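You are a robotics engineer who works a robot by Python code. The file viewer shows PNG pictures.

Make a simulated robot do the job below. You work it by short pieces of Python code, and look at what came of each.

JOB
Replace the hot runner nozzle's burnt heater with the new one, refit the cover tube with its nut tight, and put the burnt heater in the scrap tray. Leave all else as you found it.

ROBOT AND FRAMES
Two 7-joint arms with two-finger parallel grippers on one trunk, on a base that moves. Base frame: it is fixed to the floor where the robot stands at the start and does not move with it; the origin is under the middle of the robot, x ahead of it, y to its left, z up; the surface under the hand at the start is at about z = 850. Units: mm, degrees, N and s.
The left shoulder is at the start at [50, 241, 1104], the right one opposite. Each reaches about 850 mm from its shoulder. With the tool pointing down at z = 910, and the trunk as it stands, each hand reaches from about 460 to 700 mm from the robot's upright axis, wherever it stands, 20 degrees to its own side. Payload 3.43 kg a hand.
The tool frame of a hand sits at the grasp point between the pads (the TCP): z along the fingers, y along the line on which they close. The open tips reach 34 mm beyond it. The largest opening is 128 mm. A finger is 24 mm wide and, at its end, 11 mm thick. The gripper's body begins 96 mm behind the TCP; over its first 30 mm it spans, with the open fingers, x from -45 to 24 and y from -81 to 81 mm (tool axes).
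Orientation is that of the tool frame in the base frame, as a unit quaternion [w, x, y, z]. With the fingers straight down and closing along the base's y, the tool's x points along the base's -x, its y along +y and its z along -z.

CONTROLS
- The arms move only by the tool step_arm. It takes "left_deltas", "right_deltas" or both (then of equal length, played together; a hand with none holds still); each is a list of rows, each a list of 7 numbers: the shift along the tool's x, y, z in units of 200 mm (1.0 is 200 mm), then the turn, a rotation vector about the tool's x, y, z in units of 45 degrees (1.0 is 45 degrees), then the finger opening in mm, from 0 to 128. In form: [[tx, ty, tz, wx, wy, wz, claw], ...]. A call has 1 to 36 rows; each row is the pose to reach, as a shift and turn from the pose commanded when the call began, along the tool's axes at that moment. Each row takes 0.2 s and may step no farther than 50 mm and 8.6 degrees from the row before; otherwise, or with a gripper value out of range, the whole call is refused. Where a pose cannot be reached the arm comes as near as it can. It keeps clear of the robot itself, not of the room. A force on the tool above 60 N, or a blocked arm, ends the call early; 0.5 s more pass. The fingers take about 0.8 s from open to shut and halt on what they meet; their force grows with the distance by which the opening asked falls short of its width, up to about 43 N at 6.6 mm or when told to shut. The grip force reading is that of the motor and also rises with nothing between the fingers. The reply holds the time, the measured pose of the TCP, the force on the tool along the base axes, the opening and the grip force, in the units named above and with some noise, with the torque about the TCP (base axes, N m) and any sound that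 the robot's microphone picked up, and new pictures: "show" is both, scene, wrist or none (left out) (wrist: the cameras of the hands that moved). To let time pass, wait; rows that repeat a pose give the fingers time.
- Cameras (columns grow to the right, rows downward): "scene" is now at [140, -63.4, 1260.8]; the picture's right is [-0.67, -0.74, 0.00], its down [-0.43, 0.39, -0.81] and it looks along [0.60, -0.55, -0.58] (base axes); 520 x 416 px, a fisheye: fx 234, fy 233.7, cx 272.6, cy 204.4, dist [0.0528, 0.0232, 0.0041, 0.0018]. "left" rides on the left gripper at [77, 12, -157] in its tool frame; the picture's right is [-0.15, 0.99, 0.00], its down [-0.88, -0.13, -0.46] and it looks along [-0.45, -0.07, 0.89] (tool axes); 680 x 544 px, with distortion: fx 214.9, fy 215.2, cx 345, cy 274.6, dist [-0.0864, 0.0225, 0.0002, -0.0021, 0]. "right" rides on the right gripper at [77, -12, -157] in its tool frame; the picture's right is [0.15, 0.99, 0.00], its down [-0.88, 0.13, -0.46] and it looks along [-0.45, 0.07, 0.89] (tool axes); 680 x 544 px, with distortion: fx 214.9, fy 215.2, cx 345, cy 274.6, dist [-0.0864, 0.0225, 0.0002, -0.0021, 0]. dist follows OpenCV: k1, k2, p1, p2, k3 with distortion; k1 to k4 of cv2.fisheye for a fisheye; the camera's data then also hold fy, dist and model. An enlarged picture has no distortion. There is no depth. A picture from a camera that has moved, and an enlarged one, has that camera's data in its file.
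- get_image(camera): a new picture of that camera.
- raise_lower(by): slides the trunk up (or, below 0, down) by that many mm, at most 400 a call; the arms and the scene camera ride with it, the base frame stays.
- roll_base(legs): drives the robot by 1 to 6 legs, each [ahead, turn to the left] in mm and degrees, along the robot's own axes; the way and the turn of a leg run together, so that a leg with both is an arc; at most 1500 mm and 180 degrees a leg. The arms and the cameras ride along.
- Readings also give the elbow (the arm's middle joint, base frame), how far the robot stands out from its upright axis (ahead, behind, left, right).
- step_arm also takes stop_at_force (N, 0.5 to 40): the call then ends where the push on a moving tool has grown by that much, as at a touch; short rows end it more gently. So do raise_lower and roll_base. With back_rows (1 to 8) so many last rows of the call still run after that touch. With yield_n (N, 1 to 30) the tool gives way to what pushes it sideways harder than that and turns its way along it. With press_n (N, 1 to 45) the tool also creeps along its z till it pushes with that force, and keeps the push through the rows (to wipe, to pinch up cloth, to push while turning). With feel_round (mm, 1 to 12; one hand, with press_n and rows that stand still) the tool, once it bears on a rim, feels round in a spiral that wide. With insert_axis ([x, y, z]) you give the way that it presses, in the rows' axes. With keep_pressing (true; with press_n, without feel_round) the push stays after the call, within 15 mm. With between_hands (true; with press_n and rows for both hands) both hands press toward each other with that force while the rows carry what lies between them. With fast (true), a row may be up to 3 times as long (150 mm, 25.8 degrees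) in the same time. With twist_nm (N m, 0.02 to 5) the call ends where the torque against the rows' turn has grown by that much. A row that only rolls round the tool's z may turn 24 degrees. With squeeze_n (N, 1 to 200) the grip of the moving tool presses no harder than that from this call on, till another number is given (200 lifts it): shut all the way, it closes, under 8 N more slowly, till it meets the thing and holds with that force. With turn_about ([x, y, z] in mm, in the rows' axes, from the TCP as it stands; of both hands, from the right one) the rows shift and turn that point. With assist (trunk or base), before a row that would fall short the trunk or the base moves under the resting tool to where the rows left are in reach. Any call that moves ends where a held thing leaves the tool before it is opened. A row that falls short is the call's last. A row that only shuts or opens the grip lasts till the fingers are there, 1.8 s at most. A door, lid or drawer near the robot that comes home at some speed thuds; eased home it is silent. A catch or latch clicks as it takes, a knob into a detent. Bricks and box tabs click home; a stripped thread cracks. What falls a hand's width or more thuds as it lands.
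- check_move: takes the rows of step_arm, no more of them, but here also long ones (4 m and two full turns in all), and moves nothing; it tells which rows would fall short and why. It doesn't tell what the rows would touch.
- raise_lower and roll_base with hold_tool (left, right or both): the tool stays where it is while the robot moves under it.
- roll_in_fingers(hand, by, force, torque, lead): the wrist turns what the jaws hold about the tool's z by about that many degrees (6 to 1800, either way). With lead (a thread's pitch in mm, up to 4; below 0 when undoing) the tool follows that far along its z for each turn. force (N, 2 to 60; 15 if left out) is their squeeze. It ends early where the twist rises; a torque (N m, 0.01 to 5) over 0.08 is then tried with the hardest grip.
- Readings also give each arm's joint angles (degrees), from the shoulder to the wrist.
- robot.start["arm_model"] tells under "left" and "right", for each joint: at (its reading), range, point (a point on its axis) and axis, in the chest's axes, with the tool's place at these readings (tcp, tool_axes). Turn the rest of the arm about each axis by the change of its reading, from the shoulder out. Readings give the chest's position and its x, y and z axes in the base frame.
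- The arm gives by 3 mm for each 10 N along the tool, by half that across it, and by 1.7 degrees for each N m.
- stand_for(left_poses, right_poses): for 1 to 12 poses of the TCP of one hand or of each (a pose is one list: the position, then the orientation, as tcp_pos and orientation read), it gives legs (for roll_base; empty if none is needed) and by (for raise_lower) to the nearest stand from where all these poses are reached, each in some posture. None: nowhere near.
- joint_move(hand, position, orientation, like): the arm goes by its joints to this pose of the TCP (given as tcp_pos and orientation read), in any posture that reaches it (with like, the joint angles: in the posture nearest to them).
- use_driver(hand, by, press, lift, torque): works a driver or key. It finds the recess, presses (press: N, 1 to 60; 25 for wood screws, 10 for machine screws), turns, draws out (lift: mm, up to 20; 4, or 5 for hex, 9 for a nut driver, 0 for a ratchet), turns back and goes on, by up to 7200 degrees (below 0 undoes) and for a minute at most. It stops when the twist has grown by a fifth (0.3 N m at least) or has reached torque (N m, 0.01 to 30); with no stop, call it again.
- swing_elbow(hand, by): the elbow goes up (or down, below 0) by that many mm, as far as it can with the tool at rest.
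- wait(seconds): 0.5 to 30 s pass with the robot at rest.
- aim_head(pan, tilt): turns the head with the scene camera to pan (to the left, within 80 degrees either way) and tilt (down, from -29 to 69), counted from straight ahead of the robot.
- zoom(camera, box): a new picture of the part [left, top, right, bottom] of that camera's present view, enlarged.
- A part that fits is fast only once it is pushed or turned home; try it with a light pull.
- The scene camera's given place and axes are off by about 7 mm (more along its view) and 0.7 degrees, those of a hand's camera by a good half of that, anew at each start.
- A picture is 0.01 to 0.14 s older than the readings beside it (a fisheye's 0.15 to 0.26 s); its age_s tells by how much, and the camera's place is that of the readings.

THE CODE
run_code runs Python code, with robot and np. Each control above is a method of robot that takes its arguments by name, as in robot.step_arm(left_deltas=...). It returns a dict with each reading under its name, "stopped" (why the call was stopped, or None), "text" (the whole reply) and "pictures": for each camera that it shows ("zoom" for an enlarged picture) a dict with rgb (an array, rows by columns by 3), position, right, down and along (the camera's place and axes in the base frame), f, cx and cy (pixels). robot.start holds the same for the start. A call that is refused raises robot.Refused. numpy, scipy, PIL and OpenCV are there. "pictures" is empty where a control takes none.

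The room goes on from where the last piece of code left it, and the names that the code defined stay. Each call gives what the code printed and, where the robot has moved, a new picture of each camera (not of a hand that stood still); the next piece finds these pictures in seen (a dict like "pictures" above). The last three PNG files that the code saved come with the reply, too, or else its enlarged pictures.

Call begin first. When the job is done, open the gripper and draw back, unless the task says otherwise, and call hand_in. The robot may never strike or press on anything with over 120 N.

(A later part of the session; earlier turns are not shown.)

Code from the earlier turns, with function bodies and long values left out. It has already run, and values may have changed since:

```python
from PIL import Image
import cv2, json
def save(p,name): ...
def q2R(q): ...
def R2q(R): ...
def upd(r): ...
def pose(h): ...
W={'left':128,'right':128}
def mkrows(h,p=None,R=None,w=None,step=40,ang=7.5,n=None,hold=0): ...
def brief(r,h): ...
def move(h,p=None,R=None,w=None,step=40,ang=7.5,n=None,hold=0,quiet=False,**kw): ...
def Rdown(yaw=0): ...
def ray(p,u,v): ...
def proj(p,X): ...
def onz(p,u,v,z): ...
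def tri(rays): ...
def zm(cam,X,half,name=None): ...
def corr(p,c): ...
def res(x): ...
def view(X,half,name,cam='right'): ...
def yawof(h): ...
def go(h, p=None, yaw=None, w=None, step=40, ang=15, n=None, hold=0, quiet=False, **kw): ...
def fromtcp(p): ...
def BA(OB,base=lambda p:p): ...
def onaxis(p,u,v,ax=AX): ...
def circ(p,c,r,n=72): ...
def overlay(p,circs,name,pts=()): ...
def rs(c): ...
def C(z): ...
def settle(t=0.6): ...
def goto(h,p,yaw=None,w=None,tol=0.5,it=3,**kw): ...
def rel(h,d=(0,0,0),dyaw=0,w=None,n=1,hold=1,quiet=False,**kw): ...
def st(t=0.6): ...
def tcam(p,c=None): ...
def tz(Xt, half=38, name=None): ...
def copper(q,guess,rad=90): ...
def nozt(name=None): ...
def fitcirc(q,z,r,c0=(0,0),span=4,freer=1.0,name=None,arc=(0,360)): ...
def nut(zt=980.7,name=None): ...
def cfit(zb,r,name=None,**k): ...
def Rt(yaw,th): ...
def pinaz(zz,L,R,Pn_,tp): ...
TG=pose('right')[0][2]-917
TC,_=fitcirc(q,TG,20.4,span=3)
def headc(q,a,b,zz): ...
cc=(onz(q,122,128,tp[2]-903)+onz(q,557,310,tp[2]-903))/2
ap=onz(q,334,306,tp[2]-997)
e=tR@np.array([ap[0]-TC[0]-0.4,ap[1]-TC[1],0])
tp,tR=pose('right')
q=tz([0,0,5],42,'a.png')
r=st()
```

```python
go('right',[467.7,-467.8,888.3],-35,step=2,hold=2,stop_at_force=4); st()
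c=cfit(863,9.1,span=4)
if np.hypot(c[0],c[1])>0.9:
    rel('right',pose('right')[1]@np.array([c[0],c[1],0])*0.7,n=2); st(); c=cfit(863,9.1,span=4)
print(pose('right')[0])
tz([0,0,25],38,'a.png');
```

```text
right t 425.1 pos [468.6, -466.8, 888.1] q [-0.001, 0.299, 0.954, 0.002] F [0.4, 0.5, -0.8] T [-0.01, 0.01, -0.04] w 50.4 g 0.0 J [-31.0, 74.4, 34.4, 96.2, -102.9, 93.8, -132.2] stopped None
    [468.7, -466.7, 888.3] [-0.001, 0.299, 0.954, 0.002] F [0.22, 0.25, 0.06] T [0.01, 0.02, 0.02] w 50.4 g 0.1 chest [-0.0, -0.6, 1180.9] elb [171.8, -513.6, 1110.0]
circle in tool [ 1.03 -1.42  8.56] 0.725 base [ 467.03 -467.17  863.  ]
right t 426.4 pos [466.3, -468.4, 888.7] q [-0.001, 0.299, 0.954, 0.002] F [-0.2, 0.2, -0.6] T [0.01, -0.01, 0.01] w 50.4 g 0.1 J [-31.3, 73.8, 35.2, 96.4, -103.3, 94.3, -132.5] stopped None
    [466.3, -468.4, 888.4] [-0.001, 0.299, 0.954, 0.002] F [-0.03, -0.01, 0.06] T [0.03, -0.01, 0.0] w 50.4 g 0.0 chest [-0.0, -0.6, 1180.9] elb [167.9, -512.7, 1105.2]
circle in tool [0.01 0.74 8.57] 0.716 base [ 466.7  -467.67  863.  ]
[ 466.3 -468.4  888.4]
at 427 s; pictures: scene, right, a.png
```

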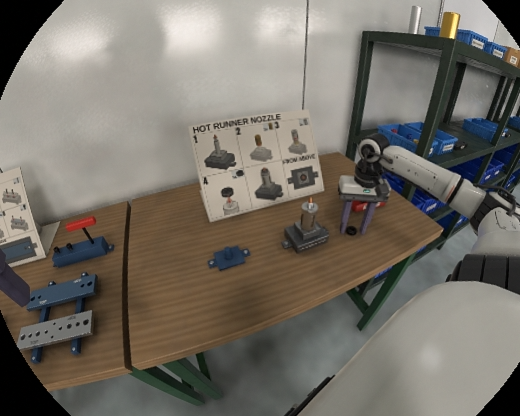

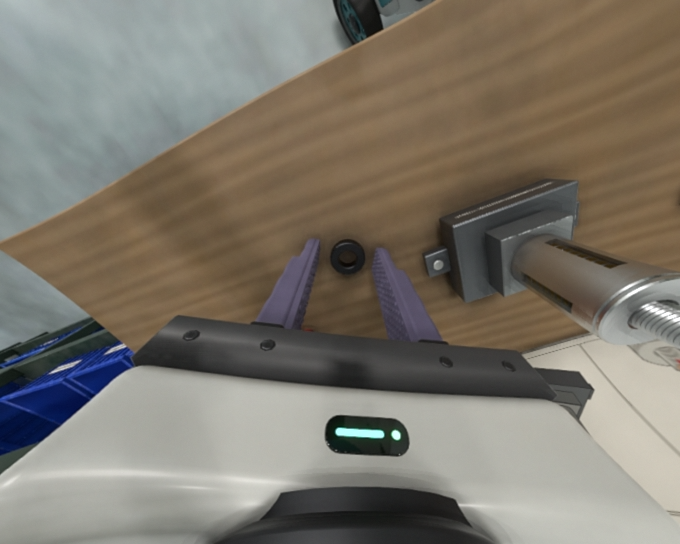

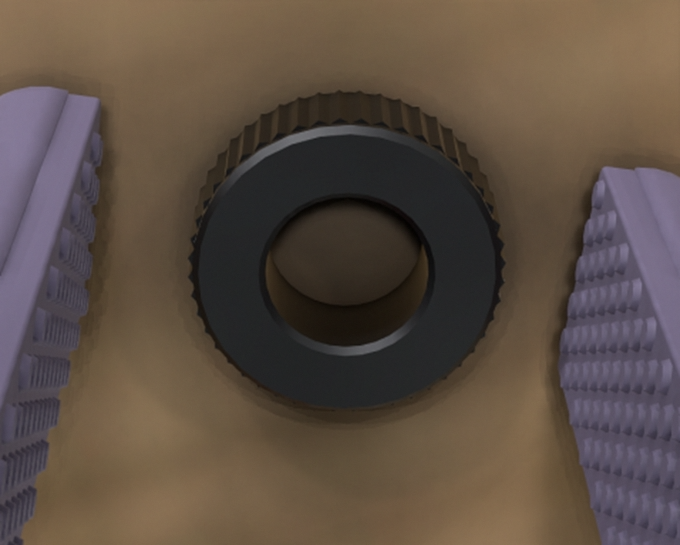

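```python
rel('right',w=0,hold=1,squeeze_n=30); st()
NG=pose('right')[0][2]-863
rel('right',[0,0,20],n=5); st()
q=tz([0,0,NG],38); NC,_=fitcirc(q,NG,9.1,span=2); print('nut in tool',NG,NC)
go('right',[466,-468,1000],-35,step=20,hold=2); st()
go('right',[497,-390,1050],-35,step=15,hold=2); st()
go('right',[516.3,-332.3,1050],-5,step=10,hold=2); st()
go('right',[516.3,-332.3,1040],-5,step=5,hold=2); r=st(); print(r['right_joint angles'])
tp,tR=pose('right'); q=tz([0,0,45],38,'a.png')
zm('scene',[516.8,-332.6,990],20,'b.png');
```

```text
right t 428.4 pos [466.4, -468.4, 888.6] q [-0.001, 0.299, 0.954, 0.002] F [0.9, 0.6, -0.6] T [-0.01, -0.04, -0.01] w 30.7 g 28.2 J [-31.3, 73.9, 35.1, 96.4, -103.3, 94.3, -132.5] stopped None
    [466.4, -468.4, 888.6] [-0.001, 0.299, 0.954, 0.002] F [-0.2, -0.09, -0.12] T [-0.01, 0.02, 0.0] w 30.7 g 27.6 chest [-0.0, -0.6, 1180.9] elb [167.9, -512.7, 1105.2]
right t 430.5 pos [466.8, -468.6, 908.3] q [-0.001, 0.299, 0.954, 0.002] F [-0.2, -0.7, -0.5] T [0.01, -0.02, 0.0] w 30.7 g 28.4 J [-30.8, 74.1, 37.9, 97.1, -102.7, 97.6, -132.3] stopped None
    [467.0, -468.7, 908.4] [-0.001, 0.299, 0.954, 0.002] F [-0.16, 0.08, -0.62] T [-0.01, -0.01, 0.0] w 30.7 g 27.7 chest [0.1, -0.6, 1180.9] elb [173.7, -514.4, 1109.8]
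nut in tool 25.600000000000023 [-0.7  -0.2   9.04]
right t 432.5 pos [463.4, -468.2, 1002.2] q [-0.001, 0.299, 0.954, 0.002] F [-0.5, 0.4, -1.3] T [0.06, 0.0, 0.02] w 30.7 g 28.0 J [-26.3, 78.3, 47.5, 97.0, -98.4, 111.5, -131.2] stopped None
    [463.5, -468.2, 1002.1] [-0.001, 0.299, 0.954, 0.002] F [0.05, 0.12, -0.83] T [-0.04, -0.02, -0.06] w 30.7 g 27.8 chest [0.1, -0.6, 1180.9] elb [187.2, -515.4, 1127.0]
right t 435.1 pos [498.7, -391.0, 1047.3] q [-0.001, 0.303, 0.953, -0.002] F [0.4, 0.3, -0.4] T [0.0, -0.02, 0.0] w 30.7 g 27.7 J [-27.2, 96.4, 40.7, 96.8, -82.7, 102.7, -117.8] stopped None
    [498.8, -391.0, 1047.4] [0.0, 0.303, 0.953, -0.003] F [-0.11, -0.04, -0.49] T [-0.04, 0.01, -0.01] w 30.7 g 27.7 chest [0.1, -0.6, 1180.9] elb [228.6, -503.1, 1213.9]
right t 437.5 pos [517.3, -329.9, 1050.2] q [0.001, 0.042, 0.999, 0.001] F [-0.3, 0.1, -1.4] T [0.03, -0.03, 0.01] w 30.7 g 27.8 J [-35.3, 106.4, 43.5, 97.5, -75.9, 95.0, -141.1] stopped None
    [517.2, -330.0, 1050.1] [0.001, 0.043, 0.999, 0.001] F [-0.02, 0.14, -0.65] T [-0.01, 0.01, -0.02] w 30.7 g 28.0 chest [0.1, -0.6, 1181.2] elb [260.9, -484.6, 1254.0]
right t 439.2 pos [516.7, -331.9, 1037.9] q [0.001, 0.043, 0.999, 0.001] F [0.2, 0.4, 0.0] T [0.01, -0.02, -0.02] w 30.7 g 27.8 J [-35.6, 105.4, 42.7, 98.5, -76.8, 94.0, -140.8] stopped None
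    [516.8, -331.9, 1038.0] [0.001, 0.043, 0.999, 0.001] F [0.29, 0.14, -0.48] T [0.06, 0.0, -0.02] w 30.7 g 28.3 chest [0.1, -0.6, 1181.2] elb [258.4, -483.0, 1246.2]
[-35.6, 105.4, 42.7, 98.5, -76.8, 94.1, -140.8]
at 440 s; pictures: scene, right, a.png, b.png
```

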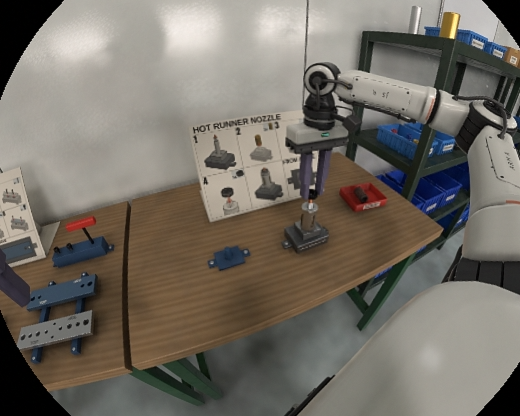

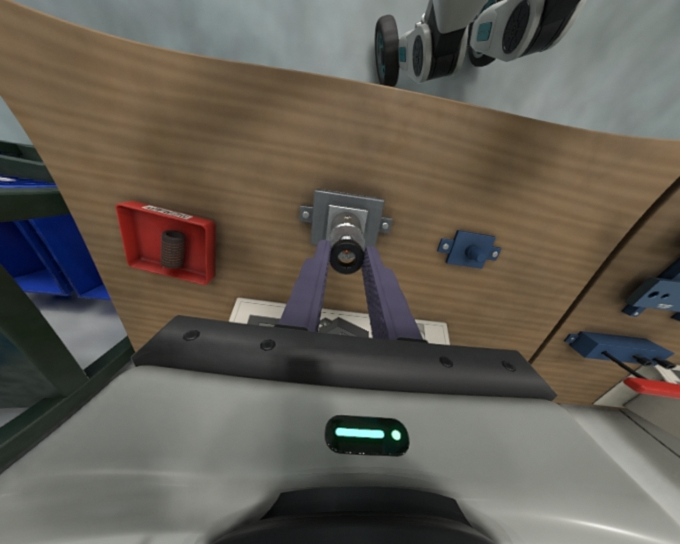

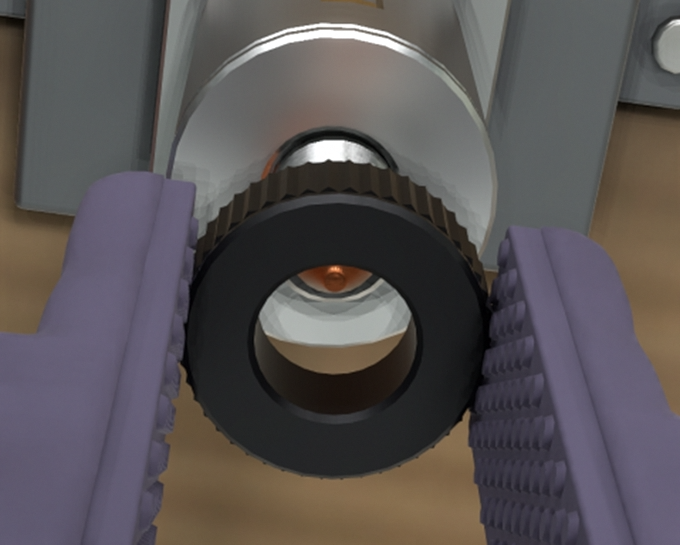

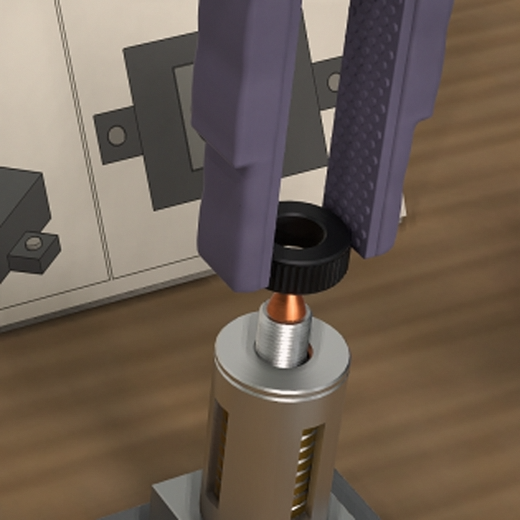

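```python
ap=onz(q,336,278,tp[2]-998.3); print(ap)
e=tR@np.array([ap[0]-NC[0],ap[1]-NC[1],0]); print(e)
r=rel('right',e+[0,0,-11],n=6,stop_at_force=4); st()
c=cfit(984.5,6.0,span=2.5)
r=rel('right',[0,0,-20],n=20,stop_at_force=5); st()
tp,tR=pose('right'); q=tz([0,0,25],38,'a.png')
zm('scene',[516.8,-332.6,975],20,'b.png');
```

```text
[ 1.41 -0.46 39.7 ]
[-2.12 -0.07 -0.  ]
right t 441.4 pos [513.9, -333.9, 1027.0] q [0.0, 0.043, 0.999, 0.001] F [-0.1, 0.0, -0.6] T [0.02, 0.01, -0.01] w 30.7 g 27.9 J [-36.1, 104.6, 41.9, 99.4, -77.7, 92.8, -140.6] stopped None
    [514.0, -333.9, 1027.3] [0.001, 0.043, 0.999, 0.001] F [0.26, -0.38, -0.68] T [-0.04, 0.0, 0.0] w 30.7 g 27.6 chest [0.1, -0.6, 1181.2] elb [255.4, -487.5, 1243.5]
circle in tool [-3.04  0.73  5.45] 0.603 base [ 517.18 -333.35  984.51]
right t 446.3 pos [514.8, -332.9, 1011.4] q [0.001, 0.041, 0.999, 0.002] F [1.1, 2.0, 0.2] T [0.09, -0.1, 0.05] w 30.7 g 27.5 J [-37.2, 104.0, 40.8, 100.2, -78.6, 90.4, -140.6] stopped stopped in row 19 (right hand): the force on the tool changed by as much as was asked; the commanded pose now lies on the row's line, as far along as the tool got
    [514.8, -332.9, 1011.4] [0.003, 0.041, 0.999, 0.002] F [2.79, 2.93, -0.39] T [0.09, -0.06, 0.05] w 30.7 g 28.3 chest [0.5, -0.3, 1181.2] elb [255.3, -488.9, 1237.6]
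at 447 s; pictures: scene, right, a.png, b.png
```

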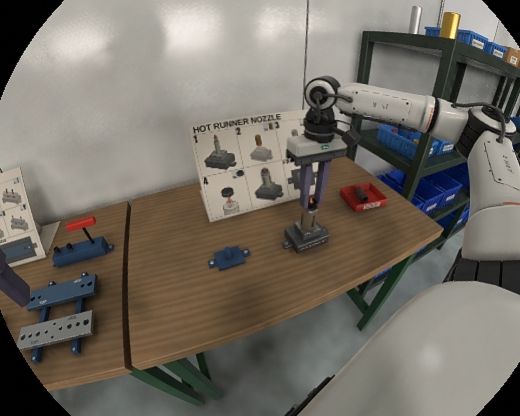

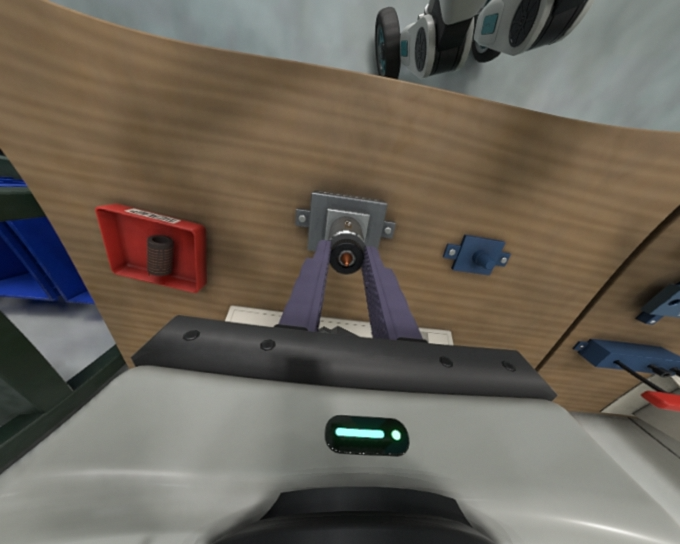

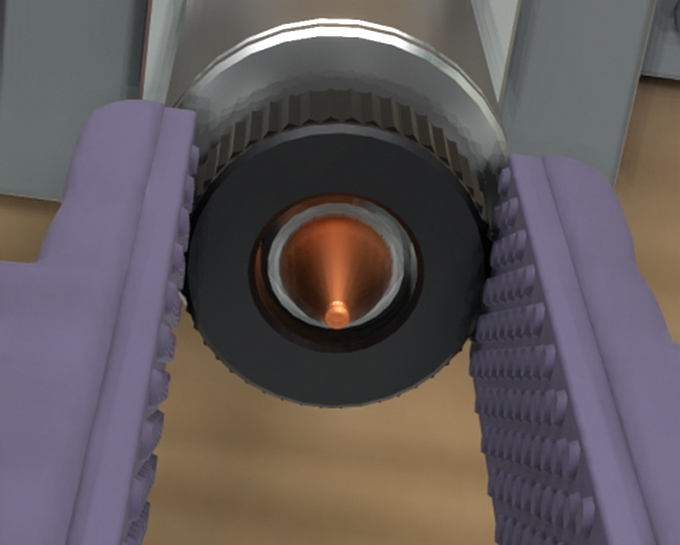

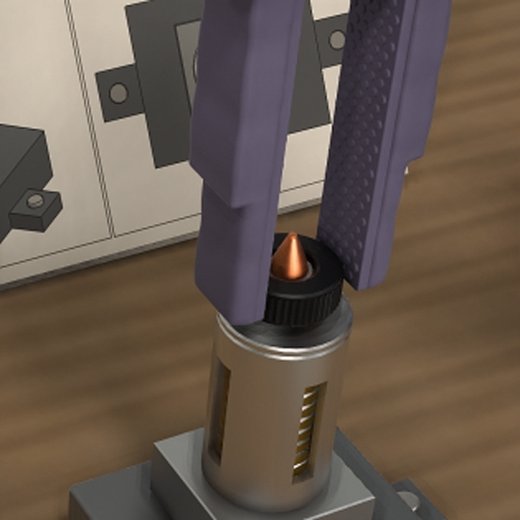

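```python
rel('right',[0.7,0.6,0],n=1); st()
TURN=0
for i in range(5):
    y0=yawof('right')
    r=rel('right',dyaw=-56,n=7,quiet=True,press_n=6,twist_nm=0.5); 
    TURN+=(y0-yawof('right'))%360
    print(round(TURN),r['stopped'],r['right_joint angles'][6],r['right_contact_force'],r['right_wrist_torque']); st(0.5)
    if r['stopped']: break
tz([0,0,25],38,'a.png')
zm('scene',[516.8,-332.6,975],20,'b.png');
```

```text
right t 447.4 pos [514.8, -332.9, 1011.4] q [0.002, 0.041, 0.999, 0.002] F [1.7, 1.6, -0.1] T [0.09, -0.08, 0.01] w 30.7 g 27.8 J [-37.1, 104.0, 40.7, 100.1, -78.6, 90.4, -140.6] stopped None
    [514.8, -332.9, 1011.4] [0.001, 0.041, 0.999, 0.002] F [1.21, 2.46, -0.13] T [0.12, -0.13, 0.03] w 30.7 g 27.6 chest [0.1, -0.4, 1181.2] elb [257.1, -489.6, 1243.7]
56 None -84.5 [2.5, 3.1, 5.2] [0.03, 0.04, 0.02]
    [515.5, -330.5, 1011.9] [0.004, 0.506, 0.863, 0.002] F [1.83, 3.64, 5.23] T [0.04, 0.04, 0.03] w 30.6 g 27.2 chest [0.9, 0.9, 1180.5] elb [257.4, -486.5, 1248.0]
112 None -29.0 [3.5, 3.0, 5.5] [0.05, -0.13, 0.07]
    [516.9, -329.9, 1011.6] [0.006, 0.851, 0.526, 0.0] F [3.92, 2.51, 5.32] T [0.06, -0.13, 0.01] w 30.6 g 27.6 chest [1.0, 0.7, 1180.5] elb [258.2, -479.9, 1260.3]
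168 None 26.2 [4.9, 0.2, 5.2] [0.11, -0.17, -0.01]
    [518.5, -331.6, 1010.8] [0.006, 0.998, 0.061, -0.002] F [5.72, -0.06, 5.21] T [0.1, -0.15, 0.06] w 30.6 g 27.0 chest [1.2, 0.5, 1180.5] elb [257.7, -477.6, 1273.8]
224 None 80.8 [4.7, -1.4, 5.4] [0.03, -0.19, 0.02]
    [518.2, -332.5, 1010.6] [0.007, 0.91, -0.415, -0.002] F [4.64, -2.26, 5.28] T [0.07, -0.2, 0.0] w 30.6 g 27.4 chest [0.6, 0.7, 1182.1] elb [257.2, -470.4, 1289.4]
280 None 133.9 [4.5, -2.4, 6.3] [-0.06, -0.13, 0.01]
    [517.0, -333.2, 1010.5] [-0.005, -0.61, 0.792, 0.005] F [4.09, -2.29, 5.69] T [-0.07, -0.14, 0.03] w 30.6 g 27.4 chest [0.6, 0.6, 1182.1] elb [255.8, -462.7, 1312.1]
at 460 s; pictures: scene, right, a.png, b.png
```

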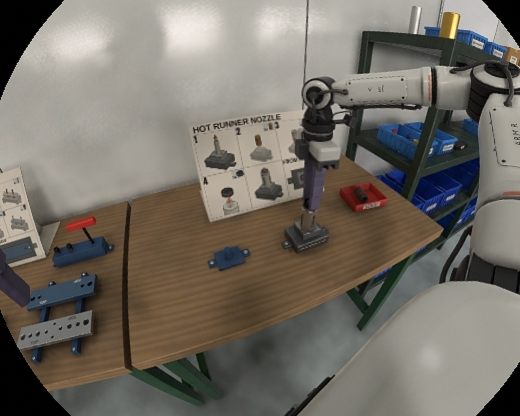

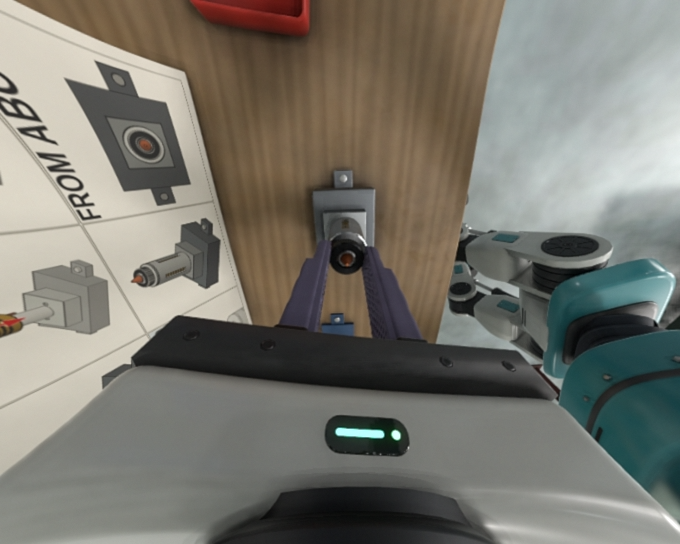

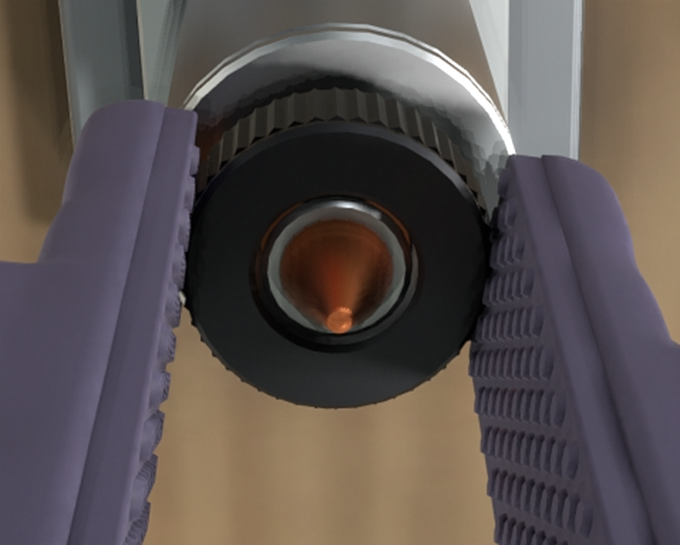

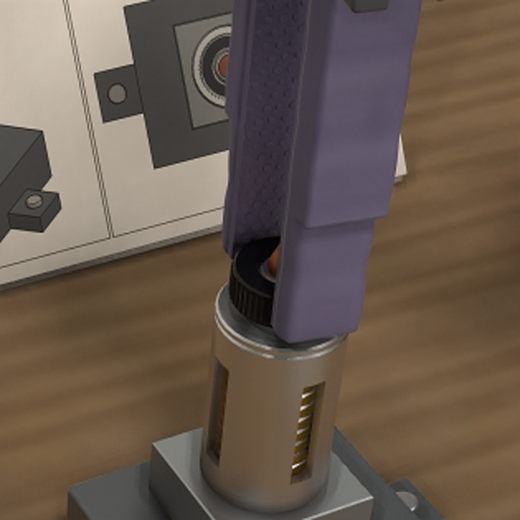

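```python
r=rel('right',[0.6,-0.3,5],n=8,stop_at_force=10); st()
rel('right',w=44,hold=2); st()
go('right',[516.5,-332,1010.5],-150,hold=2); 
go('right',[516.5,-332,1010],-60,hold=2); r=st(); print(r['right_joint angles'])
c=nut(984.3,'a.png')
zm('scene',[516.8,-332.6,975],20,'b.png');
```

```text
right t 461.8 pos [517.0, -333.3, 1010.5] q [-0.004, -0.61, 0.793, 0.007] F [4.9, 2.1, -4.2] T [-0.04, -0.27, 0.04] w 30.6 g 27.2 J [-20.6, 117.9, 11.5, 98.7, -64.6, 76.4, 133.7] stopped None
    [517.2, -333.2, 1010.6] [-0.007, -0.609, 0.793, 0.007] F [4.11, 0.81, -3.53] T [-0.06, -0.25, 0.02] w 30.6 g 27.6 chest [0.3, -0.2, 1179.3] elb [258.3, -459.8, 1313.6]
right t 464.0 pos [516.4, -331.8, 1010.9] q [-0.007, -0.61, 0.792, 0.006] F [-0.5, 0.1, 0.0] T [0.0, 0.0, 0.02] w 43.7 g 0.0 J [-21.1, 118.3, 11.7, 98.6, -64.4, 76.4, 133.9] stopped None
    [516.5, -331.8, 1010.9] [-0.007, -0.61, 0.792, 0.006] F [0.08, -0.12, 0.04] T [0.03, 0.02, -0.01] w 43.7 g 0.0 chest [0.4, -0.5, 1180.4] elb [258.3, -459.8, 1313.6]
right t 469.3 pos [516.6, -331.9, 1011.2] q [0.001, 0.965, 0.262, -0.001] F [0.1, -0.3, -0.8] T [0.0, 0.01, 0.0] w 43.7 g 0.1 J [-27.2, 110.4, 24.9, 99.3, -72.8, 83.7, 2.6] stopped None
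right t 472.3 pos [518.4, -331.0, 1010.8] q [-0.002, 0.503, 0.865, -0.001] F [0.8, 0.1, -0.1] T [0.01, 0.0, -0.01] w 43.7 g 0.0 J [-30.1, 108.3, 29.4, 99.2, -74.6, 85.6, -86.3] stopped None
    [518.5, -331.0, 1010.7] [-0.001, 0.503, 0.864, 0.0] F [0.02, -0.13, 0.13] T [0.01, 0.0, 0.02] w 43.7 g 0.1 chest [-1.0, -1.1, 1180.2] elb [257.8, -479.9, 1265.3]
[-30.2, 108.3, 29.4, 99.2, -74.6, 85.6, -86.2]
nut hole in tool [-0.16 -1.95  9.21] 0.689 base [ 516.84 -332.07  984.3 ]
at 473 s; pictures: scene, right, a.png, b.png
```

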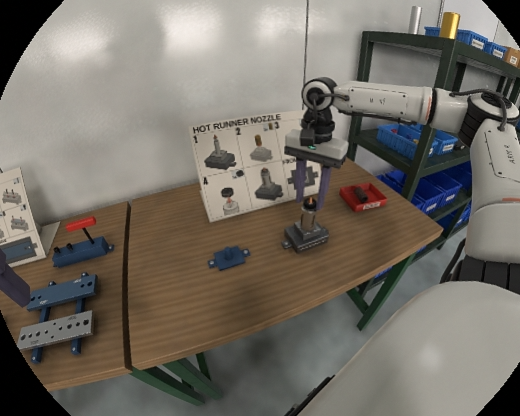

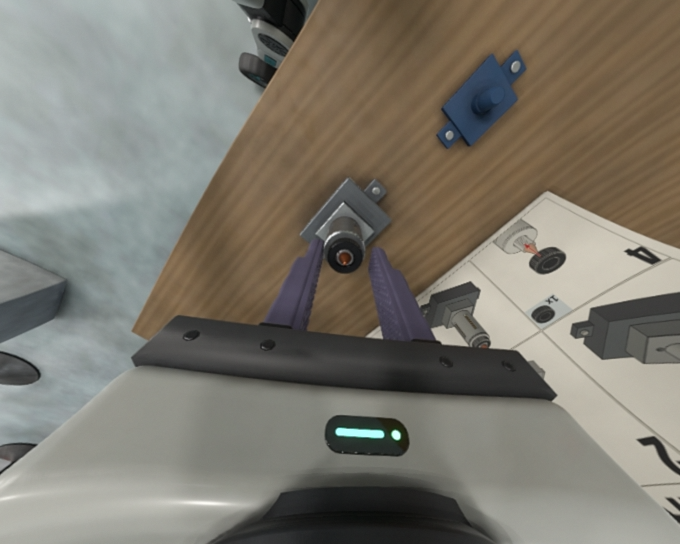

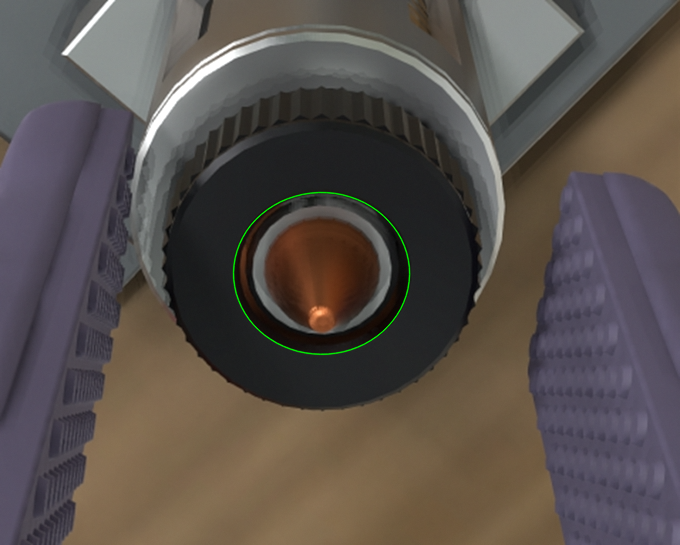

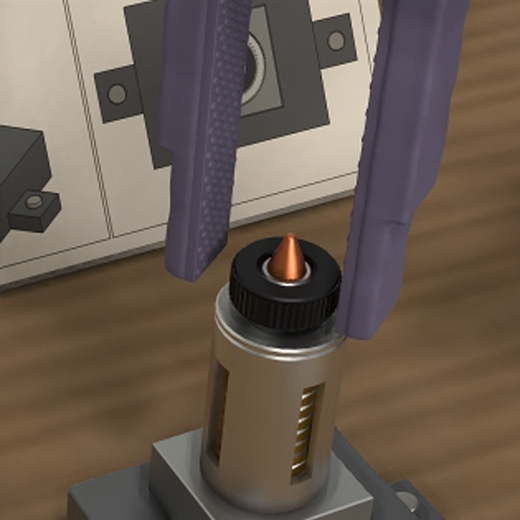

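```python
rel('right',pose('right')[1]@np.array([c[0],c[1],0])*0.8+[0,0,-1],n=2); st(); c=nut(984.3)
r=upd(robot.roll_in_fingers(hand='right',by=1000,force=20,lead=2)); print(r['stopped'], r['text'][-200:]); 
W['right']=round(r['right_width'])
r=st(); print(r['right_joint angles'],yawof('right'))
c=nut(980.7,'a.png')
zm('scene',[516.8,-332.6,975],20,'b.png');
```

```text
right t 473.6 pos [517.6, -331.5, 1009.5] q [-0.001, 0.502, 0.865, 0.0] F [0.0, -0.3, -0.1] T [0.02, 0.01, 0.0] w 43.7 g 0.0 J [-29.9, 107.9, 29.2, 99.6, -74.9, 85.7, -86.1] stopped None
    [517.7, -331.6, 1009.6] [-0.002, 0.502, 0.865, -0.001] F [-0.2, -0.22, 0.05] T [-0.02, -0.03, 0.03] w 43.7 g 0.0 chest [-1.0, -1.1, 1180.2] elb [254.8, -485.1, 1261.7]
nut hole in tool [-0.49 -0.54  9.21] 0.693 base [ 517.36 -332.29  984.3 ]
it turns too hard, or the strokes slip, at about 0.37 N m axes: [[0.9629, 0.2699, 0.0], [-0.2699, 0.9629, 0.0], [0.0, 0.0, 1.0]]
head pan, tilt: [-45.0, 38.1]
fingers rolled: 828.0
strokes: 7
stopped: it turns too hard, or the strokes slip, at about 0.37 N m
    [516.8, -331.8, 1006.4] [-0.002, 0.909, -0.417, -0.003] F [-0.07, 0.06, 0.11] T [0.02, 0.01, 0.04] w 47.6 g 0.0 chest [-1.0, -1.1, 1180.2] elb [258.2, -430.7, 1354.4]
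[-18.8, 128.2, 0.3, 99.6, -54.6, 65.8, 73.2] 130.7135782748832
nut hole in tool [ 1.02 -0.09  8.97] 0.769 base [ 517.43 -332.36  980.69]
at 533 s; pictures: scene, right, a.png, b.png
```

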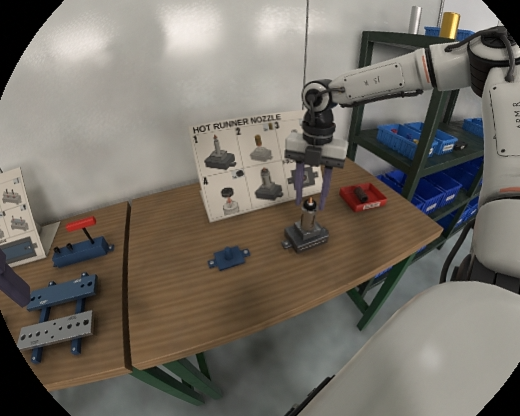

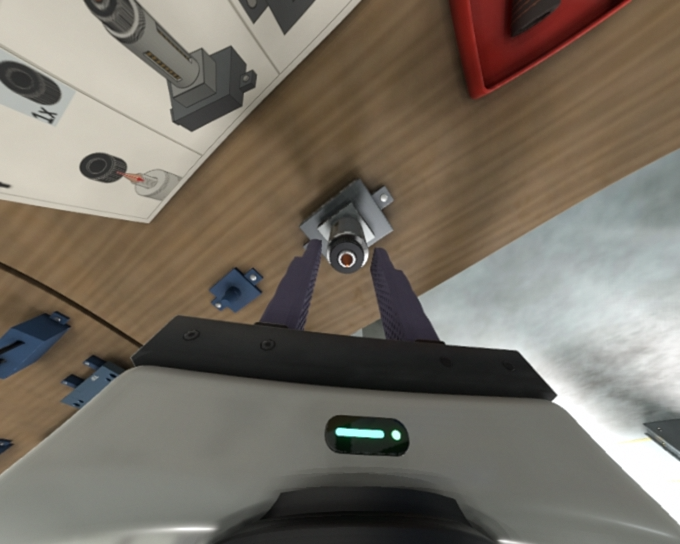

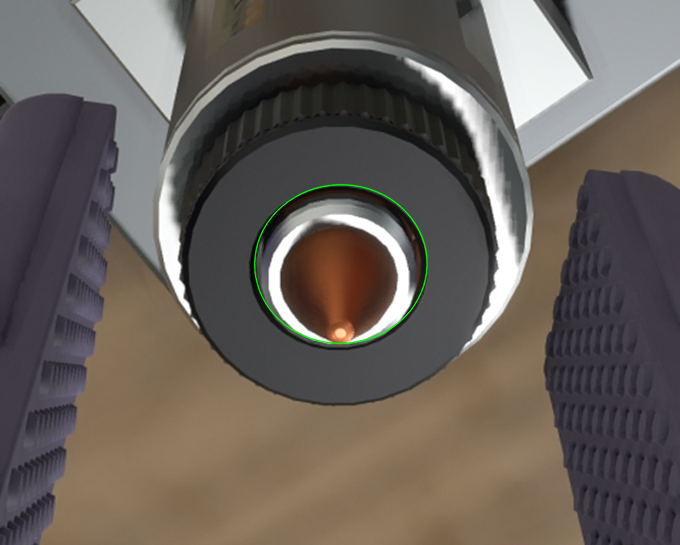

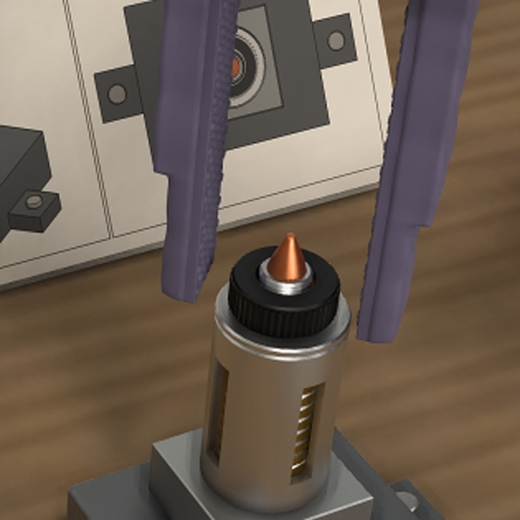

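```python
rel('right',w=0,hold=1,squeeze_n=200); st()
q0=tz([0,0,25],38,'a.png'); y0=yawof('right')
for i in range(12):
    r=rel('right',dyaw=-1.0,n=2,quiet=True,twist_nm=0.6); r=settle(0.5)
    print(round(y0-yawof('right'),2),r['right_wrist_torque'],r['right_mean force'],r['right_width'],r['right_grip_force'],[l for l in r['text'].split('\n') if 'sound' in l or 'heard' in l])
    if r['right_wrist_torque'][2]>0.55: break
tz([0,0,25],38,'b.png');
```

```text
right t 533.8 pos [516.8, -331.8, 1006.4] q [-0.002, 0.909, -0.417, -0.003] F [-0.2, 1.0, -0.7] T [0.02, 0.05, -0.01] w 30.0 g 43.3 J [-18.8, 128.2, 0.3, 99.6, -54.6, 65.8, 73.3] stopped None
    [516.8, -331.8, 1006.4] [-0.002, 0.909, -0.417, -0.003] F [-0.09, -0.29, 0.07] T [0.02, 0.01, -0.01] w 30.0 g 42.8 chest [-1.0, -1.1, 1180.2] elb [258.2, -430.7, 1354.4]
0.51 [-0.03, 0.04, 0.31] [0.11, -0.25, 0.17] 30.0 42.7 []
1.38 [0.05, 0.0, 0.35] [0.52, 0.04, -0.45] 30.0 43.5 []
2.56 [0.03, -0.02, 0.26] [1.58, 2.98, -2.79] 30.0 43.0 []
3.18 [0.01, -0.04, 0.33] [-0.26, 0.38, -0.42] 30.0 42.7 []
4.31 [0.1, 0.02, 0.32] [-2.14, 1.18, 0.18] 30.1 42.8 []
5.23 [0.04, 0.01, 0.32] [-2.38, 1.55, -2.51] 30.1 43.0 []
6.41 [0.05, 0.1, 0.34] [-2.29, 2.11, -2.68] 30.1 43.3 []
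7.43 [0.02, 0.07, 0.31] [0.0, 2.88, -1.38] 30.1 43.1 []
8.46 [0.01, -0.04, 0.3] [-0.52, 1.13, -0.34] 29.9 42.5 []
9.64 [-0.08, -0.02, 0.25] [2.18, -0.61, -0.03] 29.9 42.4 []
10.46 [0.07, -0.21, 0.29] [2.69, -0.62, -0.13] 29.9 42.7 []
11.74 [0.19, -0.28, 0.24] [0.15, 0.09, 0.04] 29.9 42.4 []
at 550 s; pictures: scene, right, a.png, b.png
```

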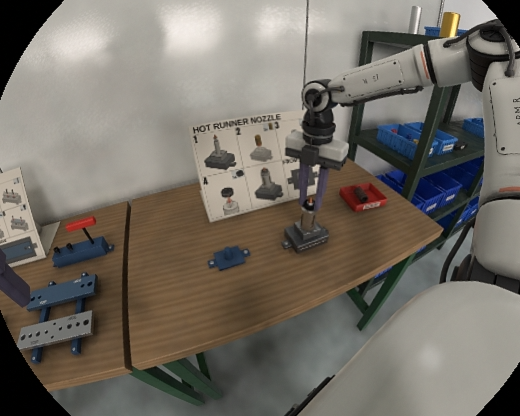

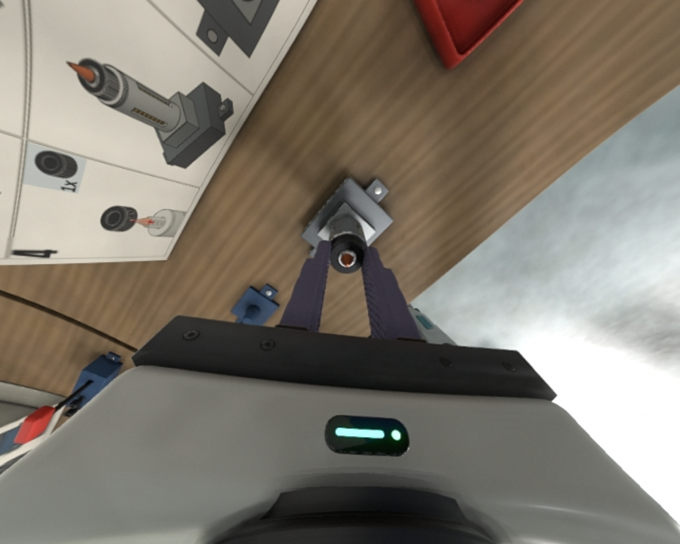

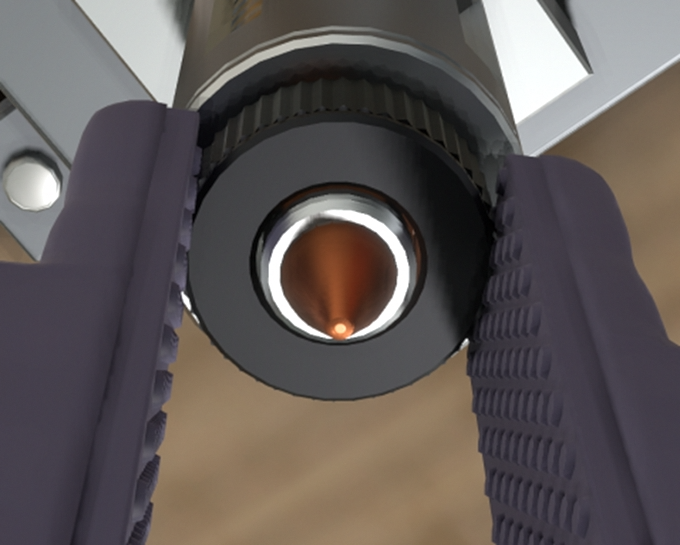

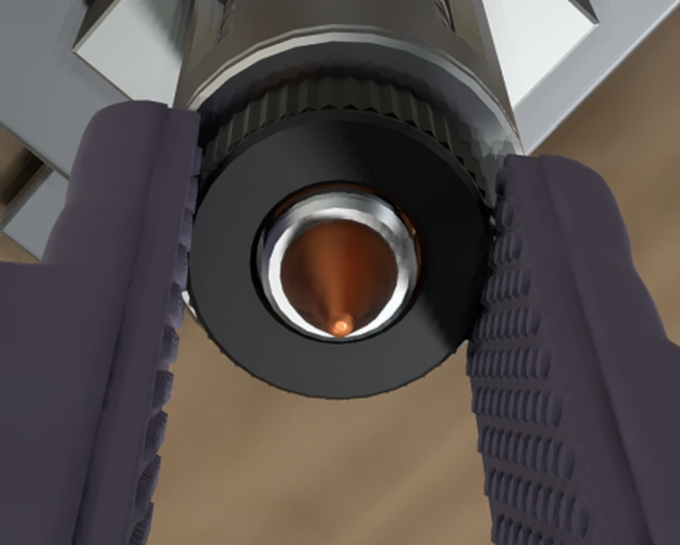

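```python
import matplotlib; matplotlib.use('Agg')
def unwrap(q):
    c,s=fitcirc(q,25.7,9.1,span=1.2)
    a=np.radians(np.linspace(-40,40,640)); zs_=np.linspace(37.7,25,64)
    Pn3=np.stack([np.tile(c[0]+16.8*np.cos(a),len(zs_)),np.tile(c[1]+16.8*np.sin(a),len(zs_)),np.repeat(zs_,len(a))],1)
    uv=proj(q,Pn3).reshape(len(zs_),len(a),2).astype(np.float32)
    im=cv2.remap(q['rgb'],uv[...,0],uv[...,1],cv2.INTER_CUBIC)
    return np.clip(im.astype(float)*3,0,255).astype(np.uint8)
strips=[unwrap(q0),unwrap(tz([0,0,25],38))]
for i in range(5):
    r=rel('right',dyaw=-2.0,n=2,quiet=True,twist_nm=0.6); r=settle(0.5)
    print(round(y0-yawof('right'),2),r['right_wrist_torque'],r['right_mean force'],r['right_width'])
    strips.append(unwrap(tz([0,0,25],38)))
Image.fromarray(np.vstack([np.vstack([s,np.full((4,640,3),255,np.uint8)]) for s in strips])).save('a.png')
```

```text
Traceback (most recent call last):
  File "code67", line 2, in <module>
    import matplotlib; matplotlib.use('Agg')
    ^^^^^^^^^^^^^^^^^
ModuleNotFoundError: No module named 'matplotlib'
at 550 s; pictures: none, as the robot has not moved
```

```python
def unwrap(q):
    c,s=fitcirc(q,25.7,9.1,span=1.2)
    a=np.radians(np.linspace(-40,40,640)); zs_=np.linspace(37.7,25,64)
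    Pn3=np.stack([np.tile(c[0]+16.8*np.cos(a),len(zs_)),np.tile(c[1]+16.8*np.sin(a),len(zs_)),np.repeat(zs_,len(a))],1)
    uv=proj(q,Pn3).reshape(len(zs_),len(a),2).astype(np.float32)
    im=cv2.remap(q['rgb'],uv[...,0],uv[...,1],cv2.INTER_CUBIC)
    return np.clip(im.astype(float)*3,0,255).astype(np.uint8)
strips=[unwrap(q0),unwrap(tz([0,0,25],38))]
for i in range(5):
    r=rel('right',dyaw=-2.0,n=2,quiet=True,twist_nm=0.6); r=settle(0.5)
    print(round(y0-yawof('right'),2),r['right_wrist_torque'],r['right_mean force'],r['right_width'])
    strips.append(unwrap(tz([0,0,25],38)))
Image.fromarray(np.vstack([np.vstack([s,np.full((4,640,3),255,np.uint8)]) for s in strips])).save('a.png')
```

```text
13.64 [-0.03, 0.01, 0.19] [-0.15, -0.44, 2.6] 30.6
15.65 [0.01, -0.02, 0.26] [0.12, -0.51, 2.44] 30.6
17.71 [0.05, -0.01, 0.21] [1.85, 1.91, 2.71] 30.6
19.78 [0.01, -0.08, 0.13] [1.32, 0.88, 0.51] 30.2
21.75 [0.11, 0.02, 0.12] [-2.21, 1.61, 0.31] 30.2
at 557 s; pictures: scene, right, a.png
```

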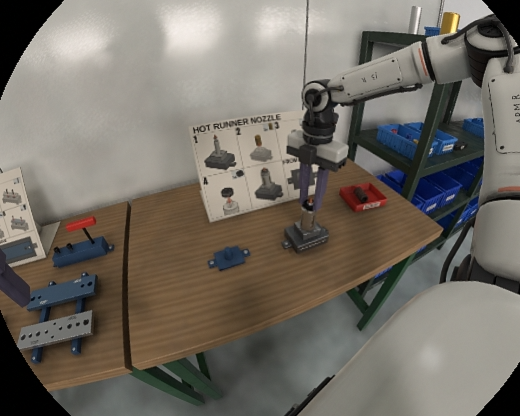

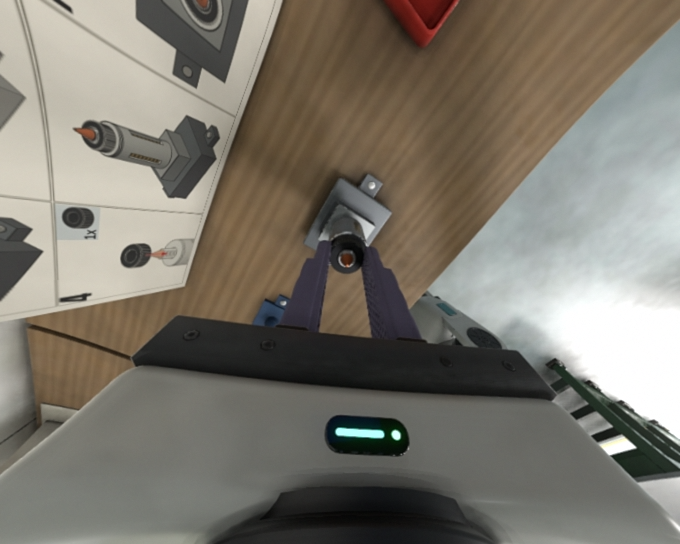

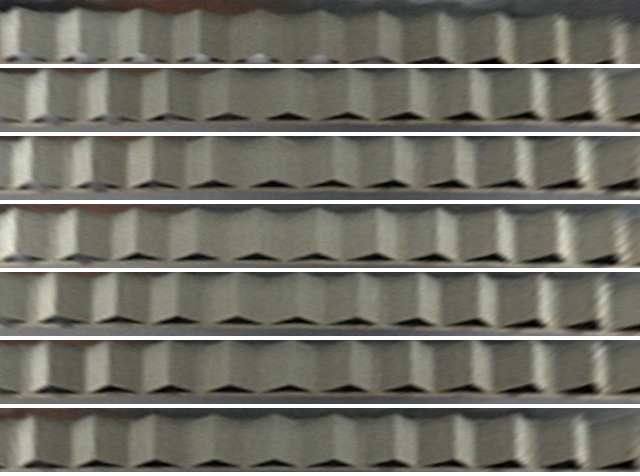

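```python
rel('right',w=48,hold=2); st()
rel('right',[0,0,18],n=4); st()
go('right',[516.3,-332,1025],-140,hold=2); go('right',[516.3,-332,1024],-35,hold=2); st()
c=nut(980.7)
rel('right',pose('right')[1]@np.array([c[0],c[1],0])*0.7,w=26,hold=3); st()
r=rel('right',[0,0,-14],n=14,stop_at_force=3); st()
print('nut top touch',pose('right')[0][2],'at the start 1014.8')
tz([0,0,30],38,'a.png')
rel('right',[0,0,30],n=5); rel('right',w=128,hold=2); st()
rel('right',[0,0,50],n=4); st()
zm('scene',[516.8,-332.6,940],28,'b.png');
```

```text
right t 557.9 pos [517.2, -332.2, 1006.5] q [-0.001, 0.812, -0.583, -0.001] F [0.5, -0.2, 0.0] T [-0.06, 0.0, -0.01] w 48.4 g 0.0 J [-18.9, 131.9, -3.0, 99.6, -50.3, 62.6, 92.7] stopped None
    [517.2, -332.2, 1006.6] [-0.001, 0.812, -0.583, -0.001] F [-0.43, -0.25, 0.41] T [0.0, 0.02, -0.01] w 48.4 g 0.0 chest [-0.5, 0.2, 1181.1] elb [258.7, -418.7, 1369.5]
right t 559.8 pos [515.5, -331.4, 1024.1] q [-0.001, 0.812, -0.583, -0.001] F [-0.3, -0.2, -0.9] T [-0.02, 0.01, 0.02] w 48.4 g 0.1 J [-16.7, 132.7, -2.9, 99.1, -49.2, 65.1, 92.2] stopped None
    [515.6, -331.4, 1024.1] [-0.001, 0.812, -0.583, -0.001] F [0.05, -0.16, -0.08] T [-0.01, 0.02, 0.01] w 48.4 g 0.1 chest [-0.5, 0.2, 1181.1] elb [249.0, -416.7, 1373.0]
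right t 563.9 pos [516.7, -333.1, 1025.0] q [-0.001, 0.939, 0.344, -0.003] F [0.3, 0.5, 0.0] T [-0.02, -0.01, 0.0] w 48.4 g 0.0 J [-19.2, 118.3, 12.1, 98.6, -64.4, 78.0, -11.1] stopped None
right t 567.2 pos [516.4, -332.1, 1024.5] q [0.002, 0.3, 0.954, 0.003] F [0.7, 0.4, 0.2] T [0.0, -0.01, -0.03] w 48.4 g 0.0 J [-23.4, 111.2, 22.5, 99.3, -71.2, 84.4, -112.5] stopped None
    [516.5, -332.0, 1024.6] [0.002, 0.303, 0.953, 0.002] F [0.26, 0.17, 0.47] T [0.0, 0.01, 0.0] w 48.4 g 0.0 chest [0.6, 0.4, 1179.3] elb [250.8, -476.9, 1281.5]
nut hole in tool [-0.22 -1.16  8.88] 0.747 base [ 516.23 -332.96  980.7 ]
right t 569.2 pos [516.5, -332.0, 1024.6] q [0.002, 0.303, 0.953, 0.002] F [0.7, 0.6, 0.3] T [-0.02, -0.01, 0.0] w 26.1 g 0.1 J [-23.3, 111.3, 22.4, 99.3, -71.2, 84.4, -112.4] stopped None
    [516.5, -332.0, 1024.6] [0.002, 0.303, 0.953, 0.002] F [0.19, 0.18, -0.1] T [-0.03, -0.01, 0.03] w 26.1 g 0.0 chest [0.6, 0.4, 1179.3] elb [250.8, -476.9, 1281.5]
right t 572.8 pos [516.7, -331.9, 1016.4] q [0.002, 0.303, 0.953, 0.002] F [0.1, 0.5, 0.5] T [-0.01, 0.0, 0.0] w 26.1 g 0.1 J [-24.2, 111.0, 22.0, 99.5, -71.8, 83.1, -112.4] stopped stopped in row 13 (right hand): the force on the tool changed by as much as was asked; the commanded pose now lies on the row's line, as far along as the tool got
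    [516.8, -331.8, 1016.4] [0.002, 0.303, 0.953, 0.002] F [-0.14, -0.18, -0.05] T [0.0, 0.01, 0.03] w 26.1 g 0.0 chest [0.6, 0.4, 1179.3] elb [252.3, -476.9, 1279.0]
nut top touch 1016.4 at the start 1014.8
right t 574.7 pos [516.3, -332.6, 1043.7] q [0.002, 0.303, 0.953, 0.002] F [0.4, 0.2, 0.4] T [0.02, -0.05, 0.04] w 26.1 g 0.1 J [-21.4, 112.2, 22.9, 98.4, -69.7, 86.6, -112.9] stopped None
right t 576.7 pos [516.4, -332.7, 1043.5] q [0.001, 0.303, 0.953, 0.003] F [0.4, -0.8, -0.9] T [-0.01, -0.01, 0.02] w 128.0 g 0.1 J [-21.5, 112.2, 22.9, 98.3, -69.6, 86.6, -112.9] stopped None
    [516.4, -332.7, 1043.5] [0.001, 0.303, 0.953, 0.003] F [-0.23, -0.01, 0.32] T [-0.02, -0.01, 0.03] w 128.0 g 0.1 chest [0.6, 0.4, 1179.3] elb [249.5, -475.8, 1290.3]
right t 578.6 pos [517.8, -330.0, 1093.7] q [0.001, 0.303, 0.953, 0.003] F [-0.1, -0.1, -0.7] T [-0.01, 0.01, -0.02] w 128.0 g 0.1 J [-18.7, 115.9, 25.2, 94.1, -65.2, 92.2, -114.7] stopped None
    [517.9, -329.8, 1093.5] [0.002, 0.303, 0.953, 0.002] F [0.01, 0.02, -0.4] T [-0.02, -0.05, 0.02] w 128.0 g 0.1 chest [0.6, 0.4, 1179.3] elb [248.5, -463.8, 1308.6]
at 579 s; pictures: scene, right, a.png, b.png
```

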